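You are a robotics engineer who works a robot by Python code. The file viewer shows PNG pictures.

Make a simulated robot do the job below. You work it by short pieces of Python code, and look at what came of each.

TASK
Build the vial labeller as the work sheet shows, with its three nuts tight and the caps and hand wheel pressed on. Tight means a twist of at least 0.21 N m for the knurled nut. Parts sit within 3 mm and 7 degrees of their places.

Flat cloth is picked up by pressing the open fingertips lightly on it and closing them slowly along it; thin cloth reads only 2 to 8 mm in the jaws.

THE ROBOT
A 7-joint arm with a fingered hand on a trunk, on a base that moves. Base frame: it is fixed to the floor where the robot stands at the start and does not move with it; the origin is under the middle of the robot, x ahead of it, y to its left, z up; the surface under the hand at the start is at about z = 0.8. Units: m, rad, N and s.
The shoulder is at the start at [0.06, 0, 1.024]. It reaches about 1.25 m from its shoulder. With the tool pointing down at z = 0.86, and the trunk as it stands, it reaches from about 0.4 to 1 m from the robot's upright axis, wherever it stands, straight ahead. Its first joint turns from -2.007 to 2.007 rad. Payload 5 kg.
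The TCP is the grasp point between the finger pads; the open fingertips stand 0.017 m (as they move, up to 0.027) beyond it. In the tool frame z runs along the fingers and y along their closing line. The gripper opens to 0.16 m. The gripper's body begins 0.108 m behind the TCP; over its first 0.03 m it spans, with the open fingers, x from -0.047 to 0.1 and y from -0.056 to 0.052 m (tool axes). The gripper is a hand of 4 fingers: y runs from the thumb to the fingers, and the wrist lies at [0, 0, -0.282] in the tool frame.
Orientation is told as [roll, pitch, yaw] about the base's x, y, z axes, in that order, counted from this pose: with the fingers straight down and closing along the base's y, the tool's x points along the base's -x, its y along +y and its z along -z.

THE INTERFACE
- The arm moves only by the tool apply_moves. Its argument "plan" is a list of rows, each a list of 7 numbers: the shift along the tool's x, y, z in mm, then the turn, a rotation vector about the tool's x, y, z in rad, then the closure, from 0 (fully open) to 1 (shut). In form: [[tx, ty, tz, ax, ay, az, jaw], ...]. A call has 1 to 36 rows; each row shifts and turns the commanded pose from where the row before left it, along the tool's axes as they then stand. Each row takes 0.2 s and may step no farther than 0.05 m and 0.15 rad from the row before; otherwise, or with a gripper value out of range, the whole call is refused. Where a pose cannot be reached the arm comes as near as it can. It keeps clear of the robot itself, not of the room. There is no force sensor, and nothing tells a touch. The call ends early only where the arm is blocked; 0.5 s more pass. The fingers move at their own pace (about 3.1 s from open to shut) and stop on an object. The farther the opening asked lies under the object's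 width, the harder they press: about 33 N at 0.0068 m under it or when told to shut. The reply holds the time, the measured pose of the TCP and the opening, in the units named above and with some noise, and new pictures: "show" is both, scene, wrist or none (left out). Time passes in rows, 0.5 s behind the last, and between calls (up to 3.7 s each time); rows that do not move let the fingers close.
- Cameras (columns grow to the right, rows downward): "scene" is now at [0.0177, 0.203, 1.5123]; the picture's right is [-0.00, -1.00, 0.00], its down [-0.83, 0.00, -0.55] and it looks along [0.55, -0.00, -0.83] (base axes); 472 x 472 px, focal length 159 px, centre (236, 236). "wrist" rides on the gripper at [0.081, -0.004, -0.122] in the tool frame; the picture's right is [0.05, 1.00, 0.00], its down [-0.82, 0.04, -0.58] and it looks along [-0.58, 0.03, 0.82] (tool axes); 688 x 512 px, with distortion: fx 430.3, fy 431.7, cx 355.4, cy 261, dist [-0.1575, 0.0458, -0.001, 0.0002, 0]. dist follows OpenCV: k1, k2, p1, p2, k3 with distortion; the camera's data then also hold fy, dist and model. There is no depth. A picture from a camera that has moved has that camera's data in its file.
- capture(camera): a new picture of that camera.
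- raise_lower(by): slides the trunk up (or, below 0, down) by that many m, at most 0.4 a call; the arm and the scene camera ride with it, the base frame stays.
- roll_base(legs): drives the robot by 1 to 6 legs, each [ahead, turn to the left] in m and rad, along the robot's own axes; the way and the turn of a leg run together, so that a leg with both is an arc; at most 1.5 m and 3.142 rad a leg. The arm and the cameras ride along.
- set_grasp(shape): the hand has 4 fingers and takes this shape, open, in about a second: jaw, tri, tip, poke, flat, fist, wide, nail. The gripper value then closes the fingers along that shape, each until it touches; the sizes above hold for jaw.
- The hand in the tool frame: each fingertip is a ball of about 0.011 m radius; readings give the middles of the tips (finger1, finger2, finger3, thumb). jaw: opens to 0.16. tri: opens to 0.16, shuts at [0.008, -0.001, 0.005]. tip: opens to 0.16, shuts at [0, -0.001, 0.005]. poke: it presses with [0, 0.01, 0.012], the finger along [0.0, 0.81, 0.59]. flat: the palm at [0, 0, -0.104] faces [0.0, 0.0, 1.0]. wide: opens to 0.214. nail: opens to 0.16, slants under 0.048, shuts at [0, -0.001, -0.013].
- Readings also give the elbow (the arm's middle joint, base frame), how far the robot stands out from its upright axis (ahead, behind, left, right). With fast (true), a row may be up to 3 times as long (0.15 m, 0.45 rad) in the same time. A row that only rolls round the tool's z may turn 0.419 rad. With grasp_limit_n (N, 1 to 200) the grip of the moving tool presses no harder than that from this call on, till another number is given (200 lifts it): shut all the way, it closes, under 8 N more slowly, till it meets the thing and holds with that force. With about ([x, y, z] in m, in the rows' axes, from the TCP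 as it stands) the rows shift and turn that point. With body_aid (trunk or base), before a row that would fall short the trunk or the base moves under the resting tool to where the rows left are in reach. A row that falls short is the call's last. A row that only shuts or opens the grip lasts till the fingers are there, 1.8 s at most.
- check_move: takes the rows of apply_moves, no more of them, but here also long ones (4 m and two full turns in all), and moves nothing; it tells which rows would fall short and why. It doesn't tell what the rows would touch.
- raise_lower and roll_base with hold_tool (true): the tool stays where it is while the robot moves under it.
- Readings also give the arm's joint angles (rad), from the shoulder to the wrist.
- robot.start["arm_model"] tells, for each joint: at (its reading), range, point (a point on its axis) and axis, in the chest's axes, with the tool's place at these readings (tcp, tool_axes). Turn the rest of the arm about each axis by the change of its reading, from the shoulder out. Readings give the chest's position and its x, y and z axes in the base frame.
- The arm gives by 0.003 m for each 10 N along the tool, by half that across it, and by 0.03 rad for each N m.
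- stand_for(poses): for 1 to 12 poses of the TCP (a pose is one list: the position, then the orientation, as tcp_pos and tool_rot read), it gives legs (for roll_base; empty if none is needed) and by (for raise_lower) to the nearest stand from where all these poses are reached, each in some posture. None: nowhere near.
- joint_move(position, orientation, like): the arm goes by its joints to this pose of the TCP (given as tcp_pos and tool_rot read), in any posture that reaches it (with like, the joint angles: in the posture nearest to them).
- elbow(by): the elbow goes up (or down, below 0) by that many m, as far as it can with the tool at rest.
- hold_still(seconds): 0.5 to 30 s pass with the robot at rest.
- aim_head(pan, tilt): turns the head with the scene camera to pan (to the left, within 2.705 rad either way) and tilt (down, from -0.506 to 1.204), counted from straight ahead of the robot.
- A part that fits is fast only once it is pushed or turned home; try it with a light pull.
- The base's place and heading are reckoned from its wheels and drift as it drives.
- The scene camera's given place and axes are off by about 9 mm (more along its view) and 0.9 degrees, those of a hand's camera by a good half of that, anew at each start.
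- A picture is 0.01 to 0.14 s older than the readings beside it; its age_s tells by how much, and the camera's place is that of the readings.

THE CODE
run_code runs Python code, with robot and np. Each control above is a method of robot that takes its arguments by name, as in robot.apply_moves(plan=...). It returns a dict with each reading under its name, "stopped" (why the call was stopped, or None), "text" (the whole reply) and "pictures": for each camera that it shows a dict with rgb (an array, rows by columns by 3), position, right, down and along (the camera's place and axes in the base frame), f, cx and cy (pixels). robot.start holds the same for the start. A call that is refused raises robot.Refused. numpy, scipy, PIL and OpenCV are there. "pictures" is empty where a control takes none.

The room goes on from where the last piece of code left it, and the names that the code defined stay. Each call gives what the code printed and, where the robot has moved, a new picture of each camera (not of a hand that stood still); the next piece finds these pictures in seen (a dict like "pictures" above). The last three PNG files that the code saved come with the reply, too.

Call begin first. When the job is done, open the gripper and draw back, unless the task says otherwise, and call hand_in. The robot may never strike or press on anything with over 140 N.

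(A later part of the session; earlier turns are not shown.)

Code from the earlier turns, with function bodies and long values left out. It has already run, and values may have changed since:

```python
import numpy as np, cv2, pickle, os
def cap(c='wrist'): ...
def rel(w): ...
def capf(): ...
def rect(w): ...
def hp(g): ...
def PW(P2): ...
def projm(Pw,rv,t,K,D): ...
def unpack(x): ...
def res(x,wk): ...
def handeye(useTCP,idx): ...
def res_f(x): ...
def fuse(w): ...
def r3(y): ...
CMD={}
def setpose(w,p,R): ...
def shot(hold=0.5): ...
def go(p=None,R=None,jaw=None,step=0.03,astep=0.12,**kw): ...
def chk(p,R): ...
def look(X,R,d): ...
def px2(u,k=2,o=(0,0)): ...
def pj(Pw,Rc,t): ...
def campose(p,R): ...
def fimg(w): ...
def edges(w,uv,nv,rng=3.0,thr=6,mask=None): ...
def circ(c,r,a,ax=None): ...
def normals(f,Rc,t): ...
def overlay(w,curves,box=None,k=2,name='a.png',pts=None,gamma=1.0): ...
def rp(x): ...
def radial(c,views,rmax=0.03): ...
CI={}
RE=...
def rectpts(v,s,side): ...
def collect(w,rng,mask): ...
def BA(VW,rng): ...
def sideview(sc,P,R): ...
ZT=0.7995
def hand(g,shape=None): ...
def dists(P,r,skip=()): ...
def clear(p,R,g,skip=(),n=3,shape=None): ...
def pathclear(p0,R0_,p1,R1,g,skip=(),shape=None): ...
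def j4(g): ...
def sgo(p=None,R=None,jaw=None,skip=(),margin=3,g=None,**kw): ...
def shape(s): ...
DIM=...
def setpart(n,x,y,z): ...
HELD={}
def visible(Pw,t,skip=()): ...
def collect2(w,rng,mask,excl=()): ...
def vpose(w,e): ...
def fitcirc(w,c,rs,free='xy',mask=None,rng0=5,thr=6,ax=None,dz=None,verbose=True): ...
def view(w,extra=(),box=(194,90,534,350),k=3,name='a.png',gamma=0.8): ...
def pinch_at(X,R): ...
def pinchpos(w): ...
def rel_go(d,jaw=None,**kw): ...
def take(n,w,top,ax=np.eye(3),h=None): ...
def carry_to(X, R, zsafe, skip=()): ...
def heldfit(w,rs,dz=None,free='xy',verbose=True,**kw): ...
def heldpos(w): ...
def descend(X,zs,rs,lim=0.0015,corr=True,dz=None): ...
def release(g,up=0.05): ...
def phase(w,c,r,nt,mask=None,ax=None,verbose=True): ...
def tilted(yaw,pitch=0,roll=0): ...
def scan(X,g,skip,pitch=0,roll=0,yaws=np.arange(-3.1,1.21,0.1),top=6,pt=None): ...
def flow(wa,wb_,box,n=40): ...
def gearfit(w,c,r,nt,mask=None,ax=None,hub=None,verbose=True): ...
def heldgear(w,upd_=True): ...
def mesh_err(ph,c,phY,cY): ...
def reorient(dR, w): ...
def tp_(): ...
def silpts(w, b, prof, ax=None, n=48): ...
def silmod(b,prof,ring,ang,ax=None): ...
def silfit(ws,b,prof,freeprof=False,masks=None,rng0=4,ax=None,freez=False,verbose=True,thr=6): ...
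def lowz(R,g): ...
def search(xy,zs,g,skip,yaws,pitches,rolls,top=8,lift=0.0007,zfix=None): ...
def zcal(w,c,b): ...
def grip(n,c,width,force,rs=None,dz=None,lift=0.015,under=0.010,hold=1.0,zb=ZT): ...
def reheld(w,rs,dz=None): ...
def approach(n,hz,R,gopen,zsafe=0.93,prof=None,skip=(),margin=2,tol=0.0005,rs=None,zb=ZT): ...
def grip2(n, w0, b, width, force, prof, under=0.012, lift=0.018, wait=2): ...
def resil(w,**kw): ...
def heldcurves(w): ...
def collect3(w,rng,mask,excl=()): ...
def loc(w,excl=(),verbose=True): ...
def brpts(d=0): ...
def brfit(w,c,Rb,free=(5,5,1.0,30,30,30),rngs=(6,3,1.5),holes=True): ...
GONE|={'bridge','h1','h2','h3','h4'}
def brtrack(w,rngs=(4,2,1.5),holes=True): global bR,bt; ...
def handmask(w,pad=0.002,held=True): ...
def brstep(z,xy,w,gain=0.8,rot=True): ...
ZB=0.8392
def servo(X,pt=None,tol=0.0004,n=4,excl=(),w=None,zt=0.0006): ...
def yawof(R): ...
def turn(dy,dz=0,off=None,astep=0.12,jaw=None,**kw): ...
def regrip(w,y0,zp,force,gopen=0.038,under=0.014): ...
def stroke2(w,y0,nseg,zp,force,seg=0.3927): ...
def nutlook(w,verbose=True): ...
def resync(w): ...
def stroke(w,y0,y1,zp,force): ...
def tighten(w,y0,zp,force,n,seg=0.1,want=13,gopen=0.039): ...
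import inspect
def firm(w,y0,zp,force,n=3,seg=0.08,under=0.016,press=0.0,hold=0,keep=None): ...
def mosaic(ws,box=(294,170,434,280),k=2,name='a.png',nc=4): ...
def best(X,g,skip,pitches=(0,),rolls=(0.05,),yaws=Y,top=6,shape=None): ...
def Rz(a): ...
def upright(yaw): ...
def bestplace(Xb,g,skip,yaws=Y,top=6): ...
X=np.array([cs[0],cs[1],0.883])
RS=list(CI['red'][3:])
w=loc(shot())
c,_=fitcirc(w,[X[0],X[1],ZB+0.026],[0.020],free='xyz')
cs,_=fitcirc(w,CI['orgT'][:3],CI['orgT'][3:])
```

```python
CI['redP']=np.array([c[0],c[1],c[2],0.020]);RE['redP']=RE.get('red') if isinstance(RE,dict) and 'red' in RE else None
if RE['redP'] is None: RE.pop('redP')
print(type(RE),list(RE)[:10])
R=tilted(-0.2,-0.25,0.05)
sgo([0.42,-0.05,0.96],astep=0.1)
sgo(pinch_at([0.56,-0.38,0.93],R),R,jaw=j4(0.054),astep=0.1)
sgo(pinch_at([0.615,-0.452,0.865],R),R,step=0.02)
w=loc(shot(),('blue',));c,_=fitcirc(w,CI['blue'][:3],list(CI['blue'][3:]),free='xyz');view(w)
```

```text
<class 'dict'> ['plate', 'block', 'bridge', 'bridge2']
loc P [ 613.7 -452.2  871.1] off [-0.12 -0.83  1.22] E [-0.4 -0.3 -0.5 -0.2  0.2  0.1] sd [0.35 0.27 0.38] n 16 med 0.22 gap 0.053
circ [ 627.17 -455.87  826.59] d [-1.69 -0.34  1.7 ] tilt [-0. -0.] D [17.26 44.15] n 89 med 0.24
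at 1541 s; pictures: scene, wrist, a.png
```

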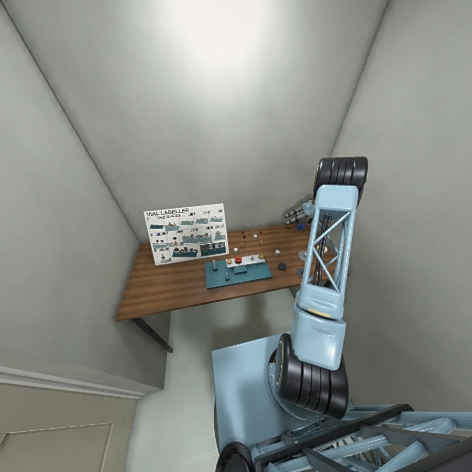

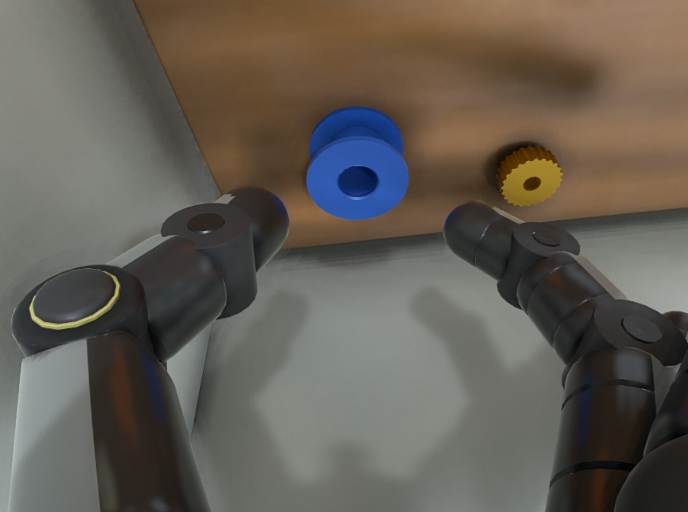

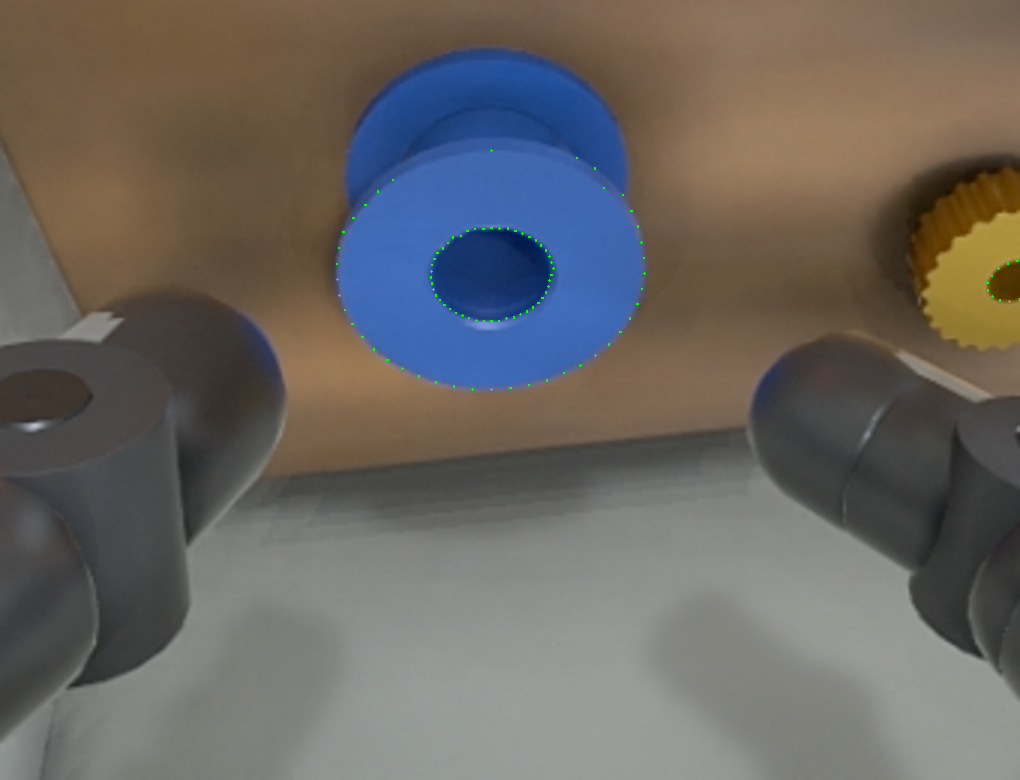

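```python
RS=[0.00865,0.022]
def relservo(n,c,dz,RS,tol=0.0005,it=4,maxstep=0.008):
    for i in range(it+1):
        w=loc(shot(),(n,),False);c,_=fitcirc(w,c,RS,free='xyz',verbose=True);e=c+[0,0,dz]-pinchpos(w);print(' err',(e*1000).round(2),'off',(w['off']*1000).round(1))
        if np.abs(e).max()<tol or i==it: return w,c
        if np.linalg.norm(e)>maxstep: raise RuntimeError('large step')
        rel_go(e*np.where(np.abs(e)>0.0012,0.85,0.6))
sgo(CMD['p']+c+[0,0,0.018]-pinchpos(w),skip=('blue',),step=0.012)
w=loc(shot(),('blue',));c,_=fitcirc(w,c,RS,free='xyz')
sgo(CMD['p']+c+[0,0,0.0]-pinchpos(w),skip=('blue','table'),step=0.006,g=0.054)
w,c=relservo('blue',c,-0.0022,RS);view(w)
```

```text
loc P [ 626.7 -455.2  849.4] off [ 0.61 -0.73  1.2 ] E [-0.1 -0.2 -0.2 -0.1  0.   0. ] sd [0.35 0.24 0.36] n 16 med 0.2 gap 0.053
circ [ 627.05 -455.81  826.63] d [-0.12  0.06  0.03] tilt [-0. -0.] D [17.15 44.06] n 85 med 0.21
circ [ 627.69 -455.6   825.8 ] d [ 0.63  0.21 -0.83] tilt [-0. -0.] D [17.09 44.08] n 83 med 0.19
 err [-0.23  0.76 -2.36] off [ 1.5 -1.3  0.5]
circ [ 626.76 -455.2   826.37] d [-0.92  0.4   0.56] tilt [-0. -0.] D [17.12 44.07] n 81 med 0.19
 err [-0.15 -0.28 -0.5 ] off [ 0.6 -0.3  1.2]
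at 1545 s; pictures: scene, wrist, a.png
```

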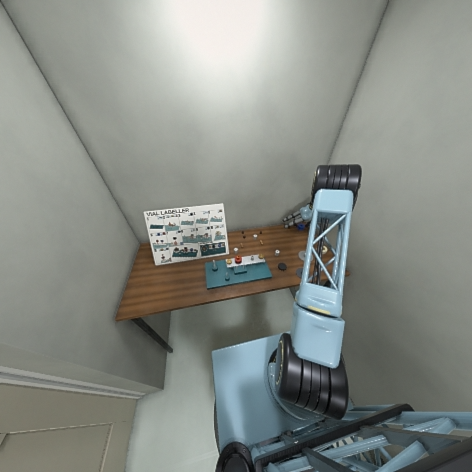

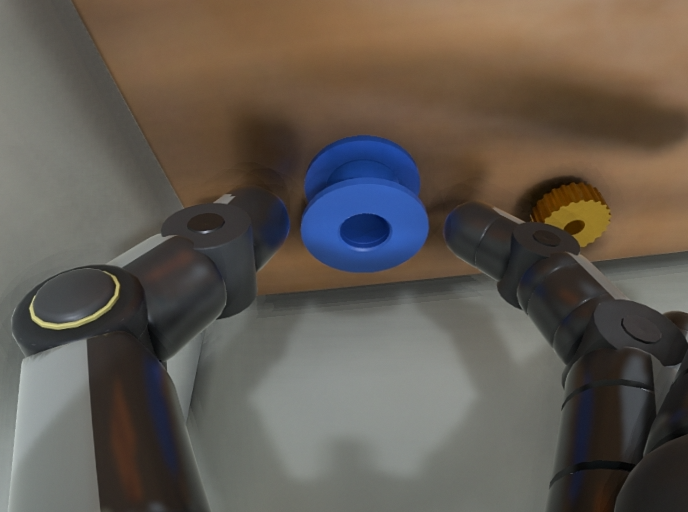

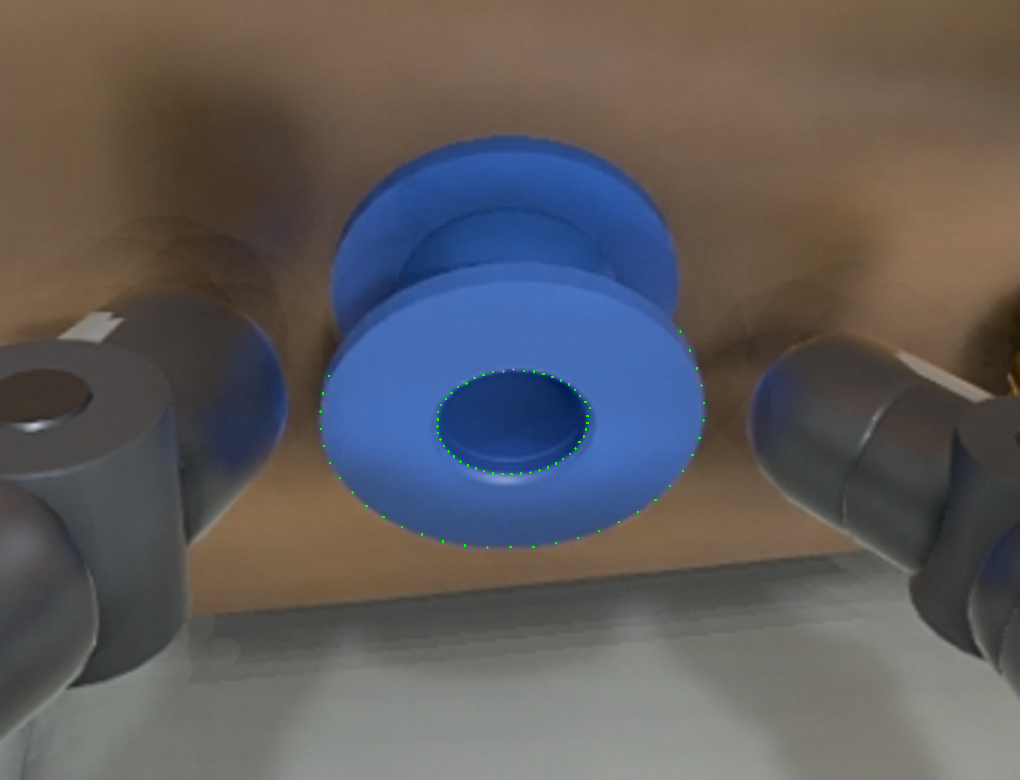

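```python
wo=w;co=c.copy()
w=grip('blue',c,0.044,8,rs=RS,under=0.012,hold=0.5,lift=0.02,zb=(c[2]-0.026)*1)
print(w['gap'],w['off']);c2,_=heldfit(w,RS,free='xyz')
```

```text
loc P [ 626.  -454.8  829.4] off [ 0.83 -0.75  1.12] E [ 0.2 -0.7 -0.3 -0.1  0.  -0.1] sd [0.37 0.29 0.33] n 16 med 0.38 gap 0.0393
tips [[29.6, 101.5, 2.2], [0.5, 29.8, 6.6], [-29.7, 103.0, 0.7], [0.3, -32.1, 4.3]]
circ [ 627.37 -455.44  826.37] d [ 0.6  -0.24  0.  ] tilt [-0. -0.] D [17.12 44.22] n 69 med 0.2
held bottom in tool [ 5.86 -1.75 28.44]
loc P [ 625.6 -455.4  849.9] off [ 0.44 -1.36  1.61] E [-0.2 -0.1 -0.3 -0.1  0.1  0.1] sd [0.35 0.27 0.36] n 16 med 0.3 gap 0.0393
circ [ 626.96 -456.04  846.85] d [-0.01  0.01  0.  ] tilt [-0. -0.] D [17.12 44.21] n 69 med 0.17
0.0393 [ 0.0004 -0.0014  0.0016]
circ [ 625.6  -455.92  848.12] d [-1.37  0.13  1.28] tilt [ 0. -0.] D [16.95 44.14] n 73 med 0.16
at 1548 s; pictures: scene, wrist, a.png
```

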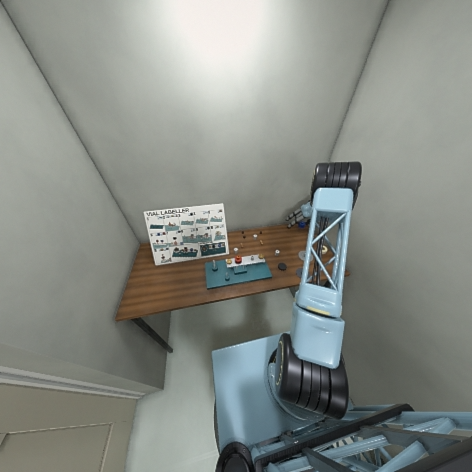

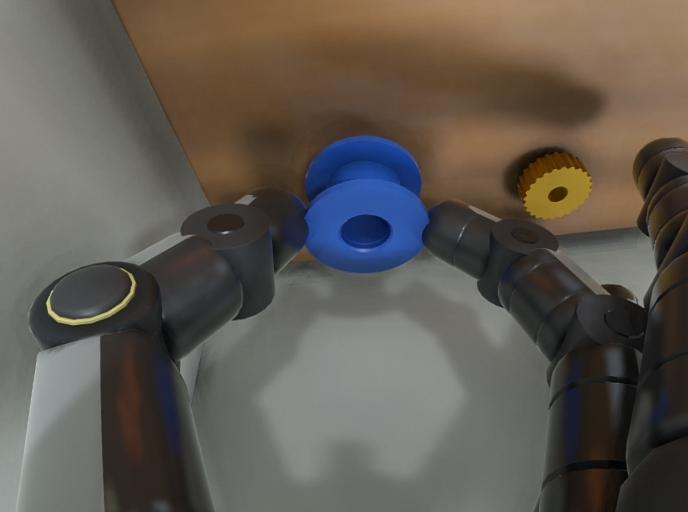

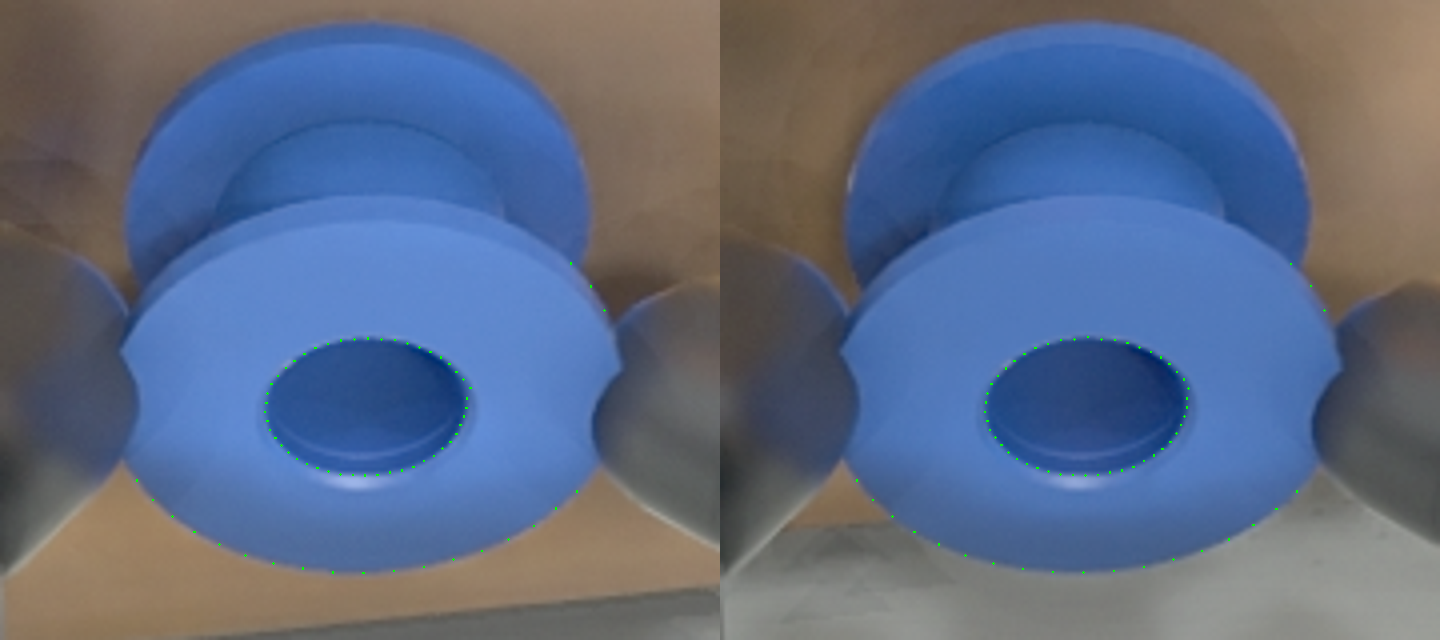

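```python
bestplace([0.3951,-0.0237,ZB],0.050,('wht','pW','bridge'),np.arange(-3,1.2,0.1),6)
resync(w)
sgo(CMD['p']+[-0.03,0.0,0.07],step=0.015)
sgo(CMD['p']+[-0.10,0.15,0.0],step=0.025)
R=upright(-1.3)
carry_to([0.3951,-0.0237,0.905],R,0.90)
w=loc(shot(),('whtT',));print(w['roff'],w['q']);heldfit(w,RS);reheld(w,RS)
cs,_=fitcirc(w,CI['whtT'][:3],CI['whtT'][3:]);view(w)
```

```text
([(29.6, 'plate', 'tnail'), (36.1, 'gR', 'thumb2')], -1.6)
   ([(29.6, 'plate', 'tnail'), (32.1, 'wr1', 'spareD')], -1.5)
   ([(29.6, 'plate', 'tnail'), (31.1, 'gR', 'thumb2')], -1.7)
   ([(27.8, 'wr1', 'spareD'), (29.6, 'plate', 'tnail')], -1.4)
   ([(26.3, 'gR', 'thumb2'), (29.6, 'plate', 'tnail')], -1.8)
   ([(24.6, 'wr1', 'spareD'), (27.7, 'nut2', 'thumb')], -1.3)
loc P [394.9 -22.2 933.9] off [-0.21 -0.04 -0.15] E [-0.  -0.3 -0.2 -0.3  0.4  0.3] sd [0.22 0.2  0.23] n 94 med 0.31 gap 0.0393
[0.0005 0.0003 0.0058] [-0.449  0.182 -0.393  2.208 -0.271  0.684  0.002]
circ [394.97 -23.74 930.85] d [ 0.07 -0.01  0.  ] tilt [-0. -0.] D [17.07 44.22] n 69 med 0.21
circ [394.97 -23.74 930.85] d [ 0.07 -0.01  0.  ] tilt [-0. -0.] D [17.07 44.22] n 69 med 0.21
circ [395.07 -23.82 863.5 ] d [-0.01 -0.13  0.  ] tilt [-0. -0.] D [ 9.06 15.99] n 84 med 0.16
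at 1557 s; pictures: scene, wrist, a.png
```

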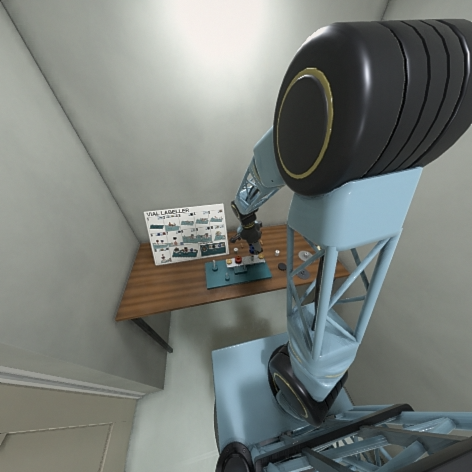

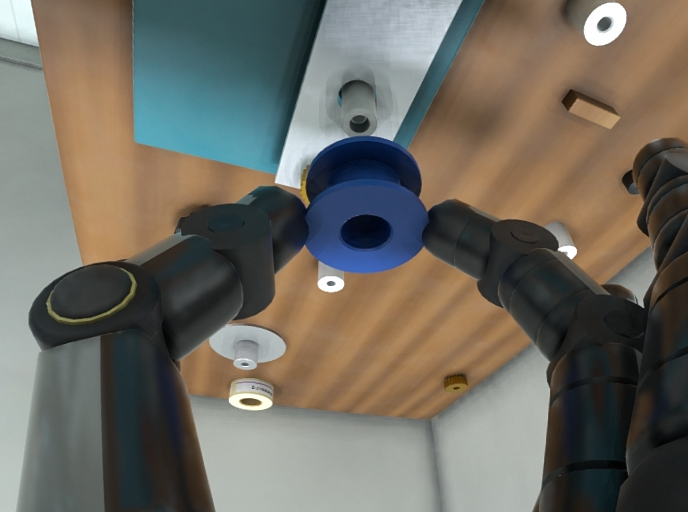

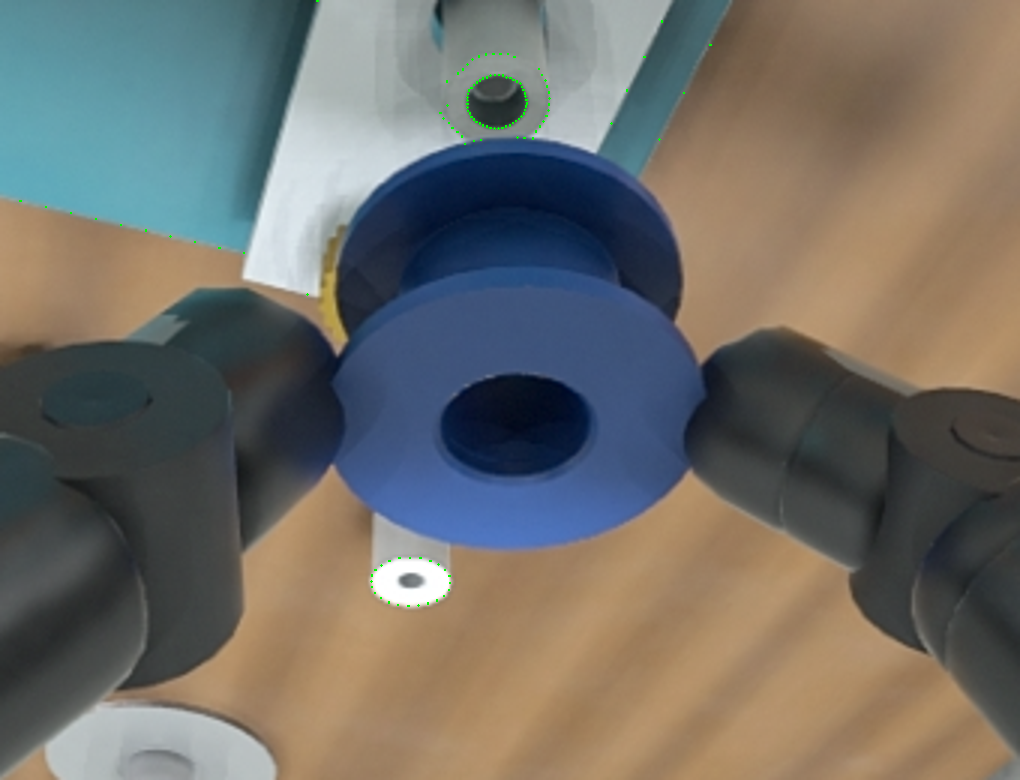

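```python
X=np.array([cs[0],cs[1],0.867])
rel_go(X-heldpos(w),step=0.008)
GONE.add('whtT')
w=servo(X,HELD['t'])
w=descend(X,[0.864,0.862,0.860,0.856,0.850,0.845,0.841],RS);view(w)
```

```text
servo err [-1.48  0.04 -0.98]
 servo err [ 0.77 -0.25  0.51]
 servo err [-0.1   0.36  0.05]
 z 864.0 bottom [ -0.26   0.54 864.13] lag 0.12 slip [ 0.01  0.01 -0.  ] gap 0.0393
 z 862.0 bottom [ -0.08   0.6  861.85] lag -0.02 slip [ 0.    0.01 -0.  ] gap 0.0393
 z 860.0 bottom [ -0.2   -0.28 859.75] lag -0.28 slip [ 0.    0.01 -0.  ] gap 0.0393
 z 856.0 bottom [  0.13   0.04 856.44] lag 0.17 slip [-0.01  0.    0.  ] gap 0.0393
 z 850.0 bottom [  0.42   0.47 849.4 ] lag -0.43 slip [ 0. -0. -0.] gap 0.0393
 z 845.0 bottom [ -0.37  -0.08 845.32] lag -0.11 slip [-0.02  0.01  0.  ] gap 0.0393
 z 841.0 bottom [ -0.09   0.28 841.16] lag 0.05 slip [ 0.17  0.   -0.05] gap 0.0393
at 1571 s; pictures: scene, wrist, a.png
```

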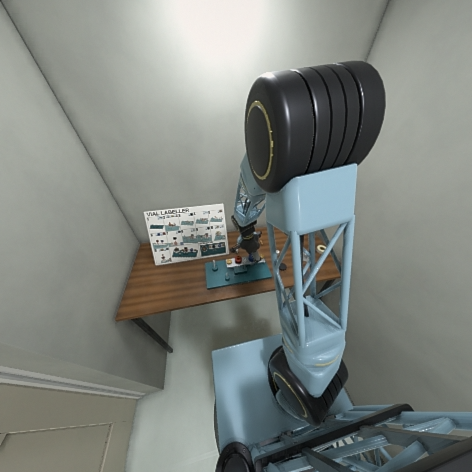

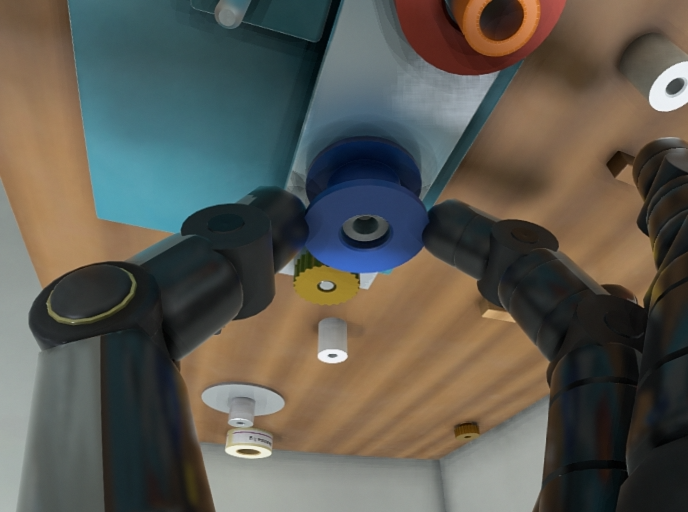

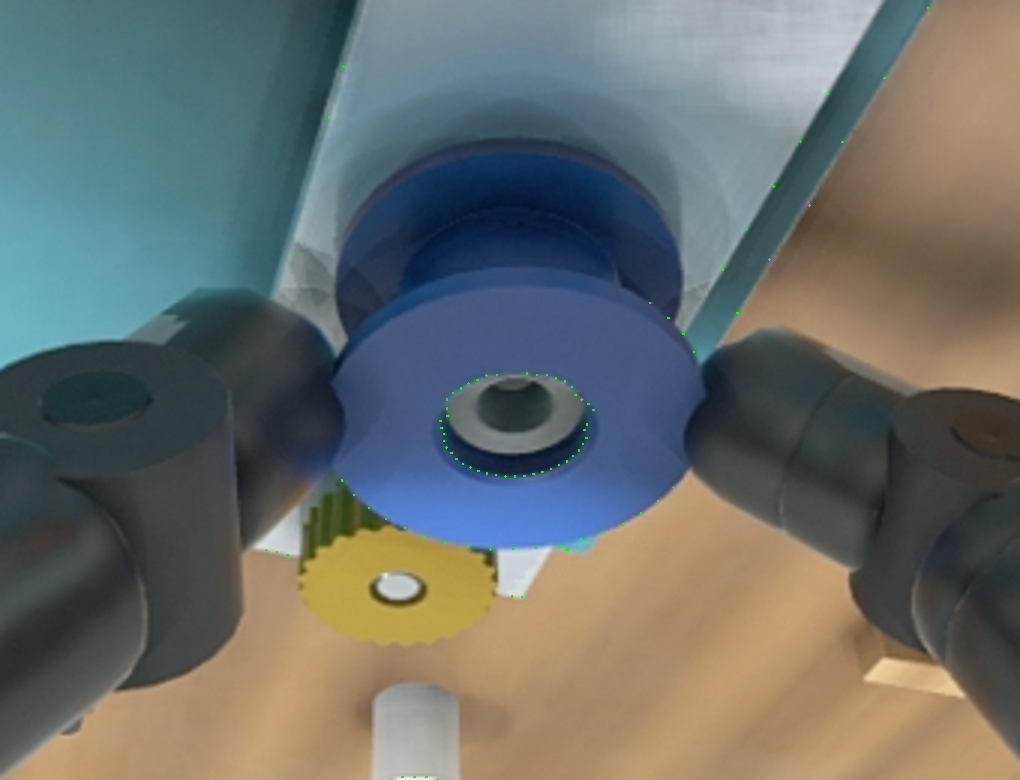

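```python
w=descend(X,[0.8392],None)
w=release(0.054,0.07)
setpart('blue',X[0],X[1],ZB)
w=loc(shot());resync(w)
c,_=fitcirc(w,[X[0],X[1],ZB+0.026],[0.022],free='xyz');view(w,name='b.png')
CI['blueP']=np.array([c[0],c[1],c[2],0.022])
print('wheel pick');o=best([0.3292,-0.1764,0.816],0.058,('wheel','table'),pitches=(0,),yaws=np.arange(-3,1.0,0.1),top=12)
print('wheel place');o=best([0.396,0.0561,0.882],0.054,('org','pO','red'),pitches=(0,),yaws=np.arange(-3,1.2,0.1),top=12)
```

```text
z 839.2 bottom [ -0.27  -0.71 839.44] lag 0.24 gap 0.039
tips [[29.0, 124.0, -15.0], [0.0, 37.0, 7.0], [-29.0, 121.0, -12.0], [-0.0, -40.0, 4.0]] 0.0524
loc P [395.2 -23.  938. ] off [ 0.58  0.23 -0.17] E [ 0.4  0.5 -0.9  0.5  0.2  0.3] sd [0.22 0.23 0.26] n 100 med 0.4 gap 0.0524
circ [394.68 -22.19 869.11] d [-0.4   1.64  3.91] tilt [-0. -0.] D [44.02] n 45 med 0.31
wheel pick
   ((23.2, 'plate', 'thumb2'), -2.5, 0, 0.05)
   ((20.6, 'plate', 'thumb2'), -2.6, 0, 0.05)
   ((18.4, 'plate', 'thumb2'), -2.7, 0, 0.05)
   ((16.7, 'plate', 'thumb2'), -2.8, 0, 0.05)
   ((16.2, 'wr3', 'spareD'), -2.4, 0, 0.05)
   ((11.4, 'd2', 'spareD'), -2.9, 0, 0.05)
   ((7.8, 'wr3', 'spareD'), -1.7, 0, 0.05)
   ((7.2, 'd2', 'spareD'), -3.0, 0, 0.05)
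   ((6.4, 'wr3', 'spareD'), -2.3, 0, 0.05)
   ((0.2, 'wr3', 'spareD'), -1.8, 0, 0.05)
   ((-1.2, 'wr3', 'spareD'), -1.2, 0, 0.05)
   ((-2.1, 'wr3', 'spareD'), -1.6, 0, 0.05)
wheel place
   ((18.3, 'nut3', 'fnail'), -0.6, 0, 0.05)
   ((16.8, 'nut3', 'fnail'), -0.5, 0, 0.05)
   ((16.0, 'gR', 'thumb'), -0.7, 0, 0.05)
   ((14.7, 'blue', 'spareD'), -2.5, 0, 0.05)
   ((14.3, 'gM', 'thumb'), -2.4, 0, 0.05)
   ((14.2, 'gM', 'finger'), 0.8, 0, 0.05)
   ((13.6, 'sp', 'spareM'), -0.4, 0, 0.05)
   ((12.6, 'gR', 'thumb'), -0.8, 0, 0.05)
   ((12.6, 'blue', 'thumb'), 0.1, 0, 0.05)
   ((11.4, 'blue', 'spareD'), -2.6, 0, 0.05)
   ((11.0, 'gM', 'thumb'), -2.3, 0, 0.05)
   ((10.9, 'sp', 'spare'), 0.0, 0, 0.05)
at 1578 s; pictures: scene, wrist, b.png
```

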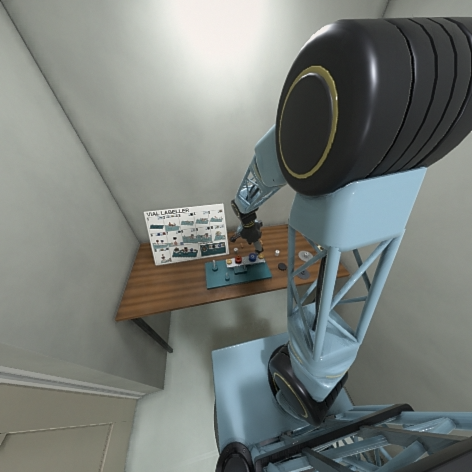

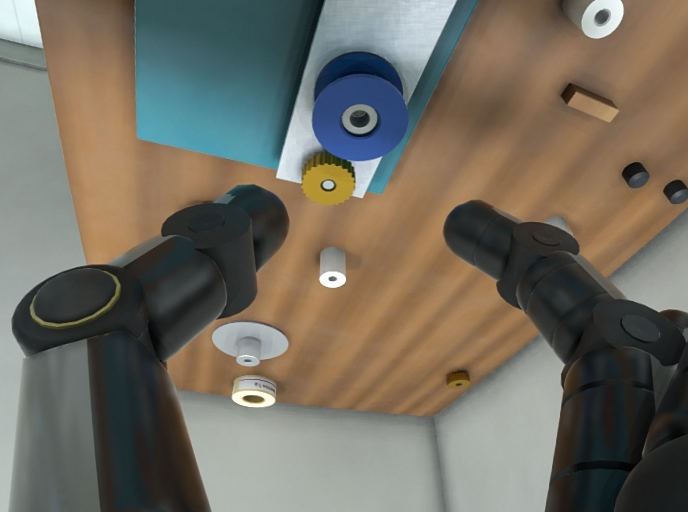

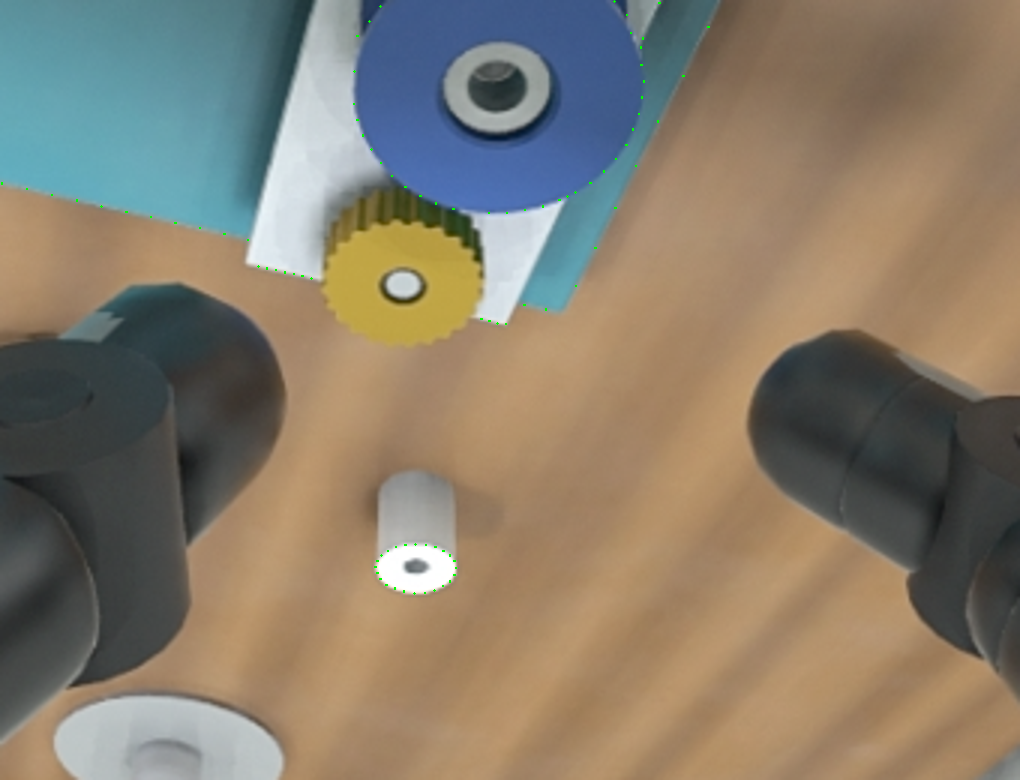

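```python
CI.pop('blueP');CI.pop('redP')
c,_=fitcirc(w,[X[0],X[1],ZB+0.026],[0.022]);cs,_=fitcirc(w,CI['whtT'][:3],CI['whtT'][3:],free='xyz')
R=tilted(-2.5,0,0.05)
sgo(pinch_at([0.3292,-0.1764,0.93],R),R,jaw=j4(0.060),astep=0.1)
sgo(pinch_at([0.3292,-0.1764,0.88],R),R)
w1=loc(shot())
sgo(pinch_at([0.3292,-0.1764,0.842],R),R,skip=('wheel',))
w2=loc(shot())
view(w1,name='b.png',gamma=0.6);view(w2,gamma=0.6)
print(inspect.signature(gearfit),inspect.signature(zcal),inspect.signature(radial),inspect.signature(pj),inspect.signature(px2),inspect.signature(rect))
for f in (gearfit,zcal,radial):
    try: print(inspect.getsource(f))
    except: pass
```

```text
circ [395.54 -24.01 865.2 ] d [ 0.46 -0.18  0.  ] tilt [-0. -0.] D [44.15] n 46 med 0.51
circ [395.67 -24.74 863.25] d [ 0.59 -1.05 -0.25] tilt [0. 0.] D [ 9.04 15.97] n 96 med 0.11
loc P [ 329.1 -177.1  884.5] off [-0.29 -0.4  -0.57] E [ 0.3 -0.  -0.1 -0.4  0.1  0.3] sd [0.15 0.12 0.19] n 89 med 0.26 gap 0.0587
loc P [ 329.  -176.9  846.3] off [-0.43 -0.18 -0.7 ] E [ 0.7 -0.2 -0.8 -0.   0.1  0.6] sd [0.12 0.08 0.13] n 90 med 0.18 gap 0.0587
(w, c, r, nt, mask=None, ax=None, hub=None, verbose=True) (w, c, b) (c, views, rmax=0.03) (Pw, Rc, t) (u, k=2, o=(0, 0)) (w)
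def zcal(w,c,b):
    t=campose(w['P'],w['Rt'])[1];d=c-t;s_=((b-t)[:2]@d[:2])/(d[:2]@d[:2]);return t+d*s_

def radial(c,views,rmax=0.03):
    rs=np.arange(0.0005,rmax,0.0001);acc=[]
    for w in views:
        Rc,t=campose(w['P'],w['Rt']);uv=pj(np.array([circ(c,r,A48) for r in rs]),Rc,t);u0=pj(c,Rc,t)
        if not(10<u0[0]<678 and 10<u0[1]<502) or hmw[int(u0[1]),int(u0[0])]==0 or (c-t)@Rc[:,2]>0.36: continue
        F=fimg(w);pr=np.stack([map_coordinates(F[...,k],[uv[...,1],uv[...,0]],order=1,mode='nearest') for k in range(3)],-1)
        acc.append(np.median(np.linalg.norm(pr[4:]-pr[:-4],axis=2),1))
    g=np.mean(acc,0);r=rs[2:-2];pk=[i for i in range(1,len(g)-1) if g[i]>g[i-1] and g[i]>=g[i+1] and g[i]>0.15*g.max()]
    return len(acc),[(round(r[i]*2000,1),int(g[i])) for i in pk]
at 1583 s; pictures: scene, wrist, b.png, a.png
```

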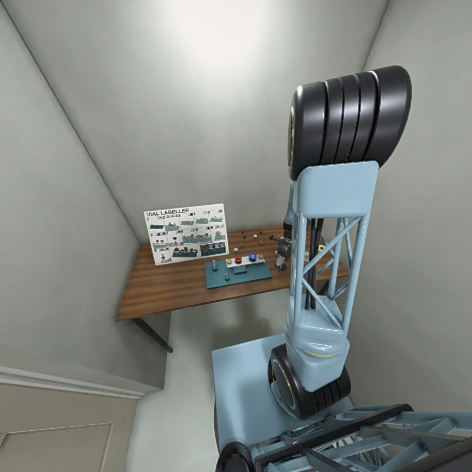

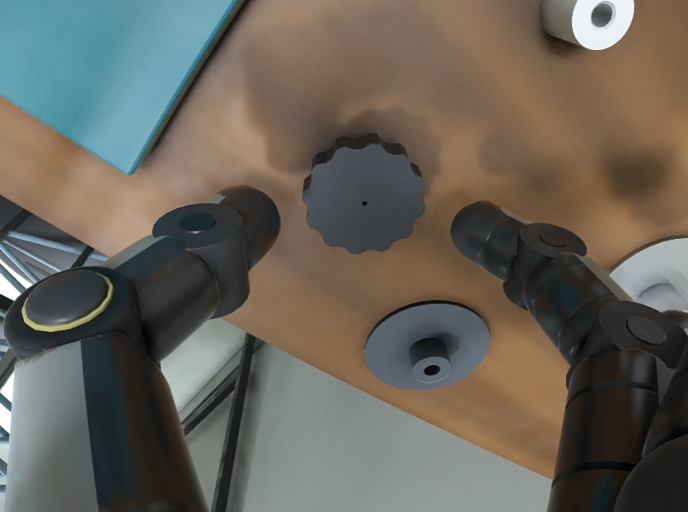

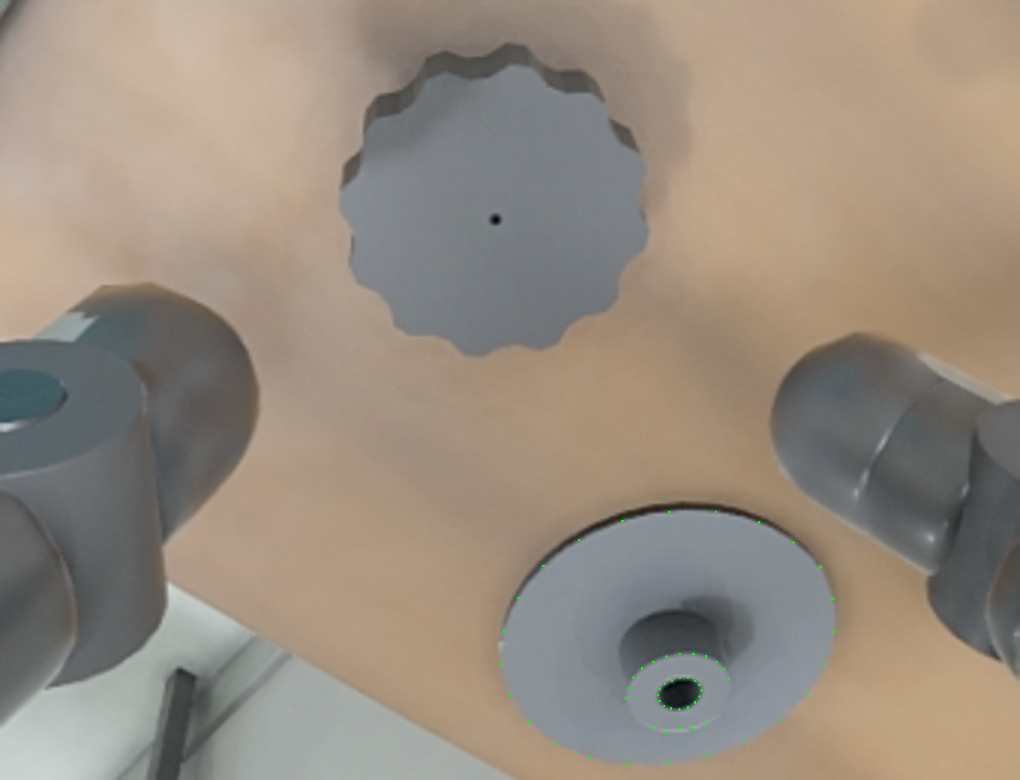

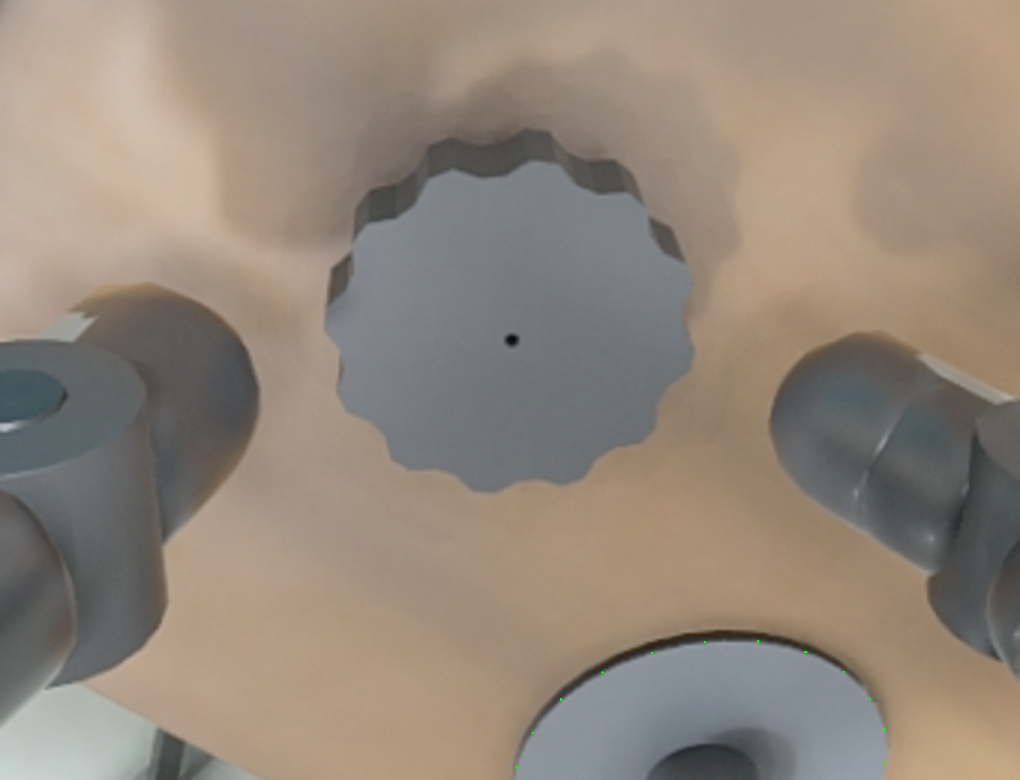

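```python
def dot(w,P,r=7):
    Rc,t=campose(w['P'],w['Rt']);u=pj(np.array(P),Rc,t);g=w['rgb'].astype(float).mean(2)
    import scipy.ndimage as ni
    x0,y0=int(round(u[0])),int(round(u[1]));s=ni.gaussian_filter(g,1.2)[y0-r:y0+r+1,x0-r:x0+r+1];j,i=np.unravel_index(s.argmin(),s.shape);x0+=i-r;y0+=j-r
    s=g[y0-4:y0+5,x0-4:x0+5];bg=np.median(np.r_[s[0],s[-1],s[:,0],s[:,-1]]);a=np.clip(bg*0.9-s,0,None);yy,xx=np.mgrid[-4:5,-4:5]
    return np.array([x0+(a*xx).sum()/a.sum(),y0+(a*yy).sum()/a.sum()])
from scipy.optimize import least_squares
def tri_dot(ws,P,z=None):
    us=[dot(x,P) for x in ws]
    f=lambda p: np.concatenate([pj(np.r_[p[:2],p[2] if z is None else z],*campose(x['P'],x['Rt']))-u for x,u in zip(ws,us)]+[[0 if z is None else p[2]-z]])
    s=least_squares(f,P,x_scale=0.001);return s.x,s.fun
xt=CMD['R'][:,0]*[1,1,0]
sgo(pinch_at([0.3292,-0.1764,0.87],R),R)
R2=tilted(-2.5,-0.35,0.05)
sgo(pinch_at(np.array([0.3292,-0.1764,0.875])+xt*0.07,R2),R2,astep=0.08)
w3=loc(shot())
P,res_=tri_dot([w1,w2,w3],[0.3292,-0.1764,0.8195]);print(P,res_.round(2))
u=pj(P,*campose(w3['P'],w3['Rt']));print(u)
view(w3,box=(int(u[0])-70,int(u[1])-60,int(u[0])+70,int(u[1])+50),k=7,gamma=0.55)
```

```text
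loc P [ 387.4 -133.8  879.3] off [ 0.54 -0.02 -0.38] E [ 0.8  0.7 -0.2 -0.6  0.1  0.3] sd [0.16 0.14 0.2 ] n 129 med 0.37 gap 0.0587
[ 0.3286 -0.178   0.8212] [-0.2   0.36  0.14 -0.35  0.04  0.09  0.  ]
[351.4379 233.5478]
at 1586 s; pictures: scene, wrist, a.png
```

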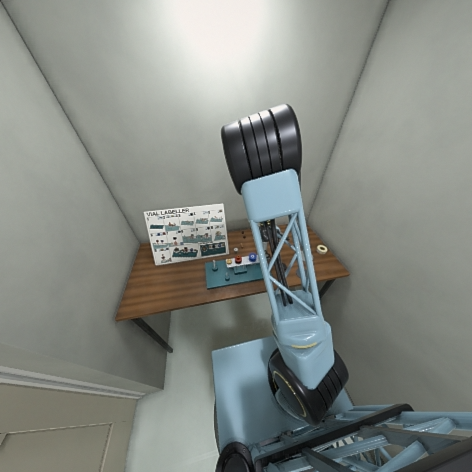

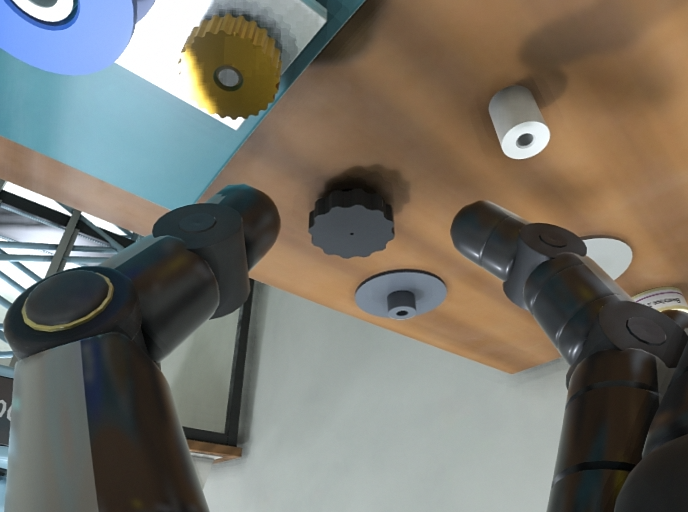

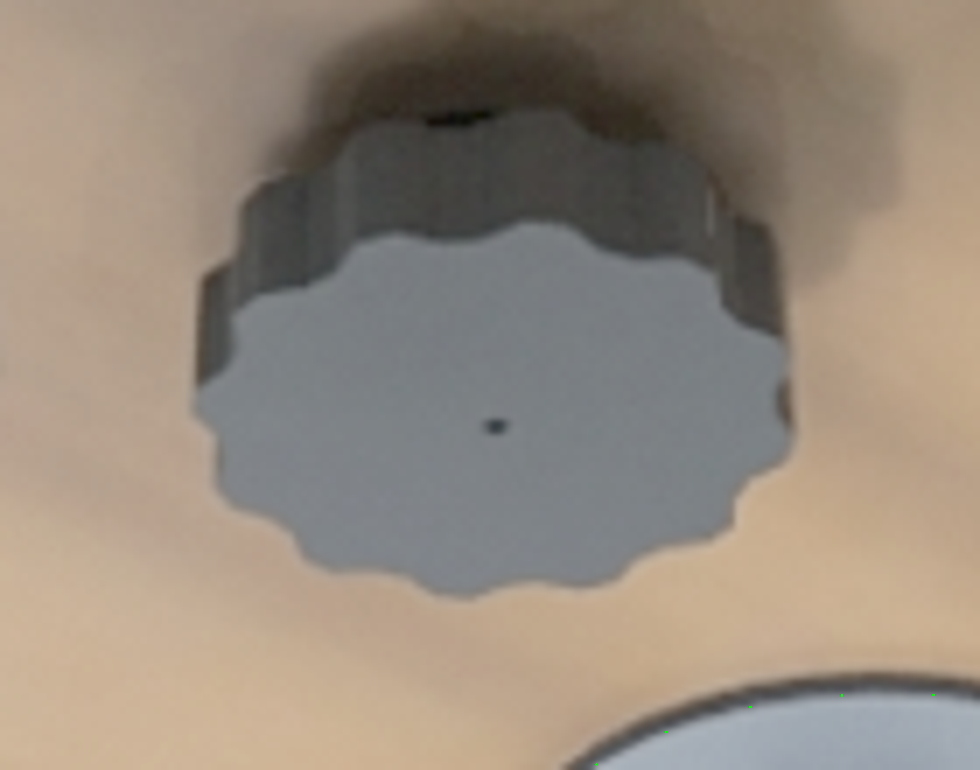

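```python
for x in (w1,w2,w3):
    g,ph=gearfit(x,P,0.0238,12);print(g,ph)
def lobes(w,P,ph,r0=0.0238,a=0.0013):
    t=np.linspace(0,2*np.pi,145);r=r0+a*np.cos(12*(t-ph));return np.c_[P[0]+r*np.cos(t),P[1]+r*np.sin(t),np.full_like(t,P[2])]
g,ph=gearfit(w2,P,0.0238,12)
view(w2,extra=[lobes(w2,P,ph)],box=(284,120,444,270),k=5,gamma=0.6)
```

```text
gear c [ 328.81 -178.26  821.2 ] d [ 0.18 -0.25  0.  ] phase frac 0.033 n 12 rms 0.3
[ 0.3288 -0.1783  0.8212] 0.017093754314885638
gear c [ 328.27 -178.15  821.2 ] d [-0.36 -0.14  0.  ] phase frac 0.044 n 12 rms 0.19
[ 0.3283 -0.1782  0.8212] 0.023011498875230286
gear c [ 328.56 -178.07  821.2 ] d [-0.07 -0.06  0.  ] phase frac 0.053 n 12 rms 0.24
[ 0.3286 -0.1781  0.8212] 0.027936167309562613
gear c [ 328.27 -178.15  821.2 ] d [-0.36 -0.14  0.  ] phase frac 0.044 n 12 rms 0.19
at 1586 s; pictures: a.png
```

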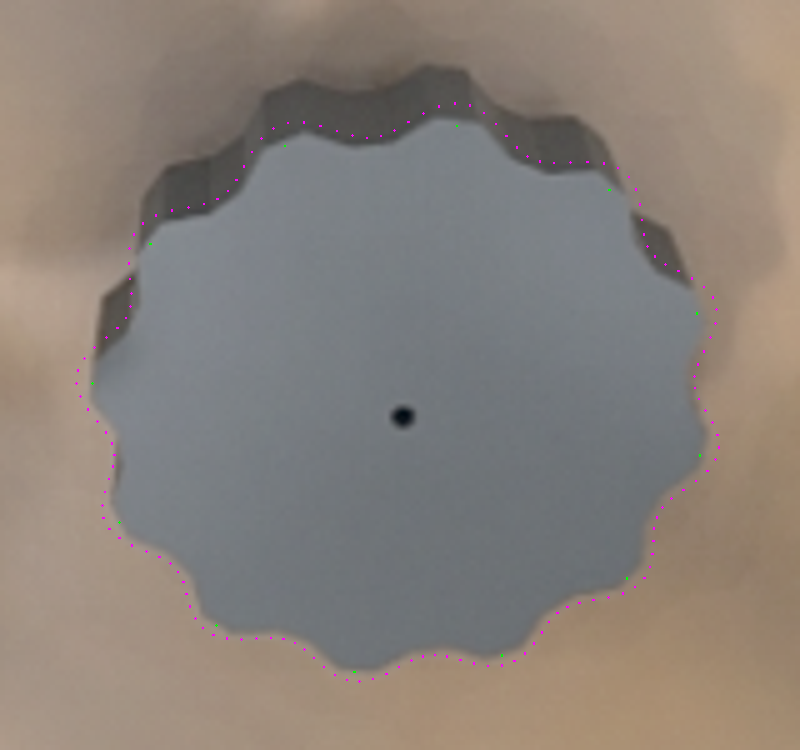

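```python
Pw=P.copy();R=tilted(-2.857,0,0.05)
DIM['wheel']=[(13,0,8),(24,8,22)];setpart('wheel',Pw[0],Pw[1],ZT)
sgo(pinch_at([Pw[0],Pw[1],0.875],R),R,jaw=j4(0.056),astep=0.1)
sgo(pinch_at([Pw[0],Pw[1],0.84],R),R,skip=('wheel',))
w=loc(shot());w4=w;P1,_=tri_dot([w],Pw,Pw[2]);print(P1)
sgo(CMD['p']+[P1[0],P1[1],0.8185]-pinchpos(w),skip=('wheel','table'),step=0.006,g=0.056)
for i in range(4):
    w=loc(shot(),verbose=False);P1,_=tri_dot([w],Pw,Pw[2]);e=np.r_[P1[:2],0.8163]-pinchpos(w);print((e*1000).round(2),P1,w['off'])
    if np.abs(e).max()<0.0005 or i==3: break
    rel_go(e*0.8)
print(tri_dot([w1,w2,w3,w4,w],Pw));view(w,gamma=0.6)
```

```text
loc P [ 327.8 -179.3  843.8] off [-0.96 -0.99 -1.23] E [ 0.1  0.2 -0.8  0.  -0.  -0.3] sd [0.22 0.1  0.17] n 70 med 0.19 gap 0.0556
[ 0.3283 -0.1787  0.8212]
[-1.05 -0.04 -2.59] [ 0.3285 -0.178   0.8212] [ 0.0003 -0.0002 -0.0008]
[ 0.04  0.62 -0.64] [ 0.3285 -0.1781  0.8212] [ 0.0001 -0.001  -0.0007]
[-0.1  -0.31 -0.38] [ 0.3285 -0.1781  0.8212] [ 0.0002 -0.0005 -0.0005]
(array([ 0.3284, -0.1783,  0.8209]), array([-0.1465,  0.8948,  0.1909,  0.1773,  0.1097,  0.0806, -0.9543, -0.8443,  0.4612, -0.0202,  0.    ]))
at 1592 s; pictures: scene, wrist, a.png
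```

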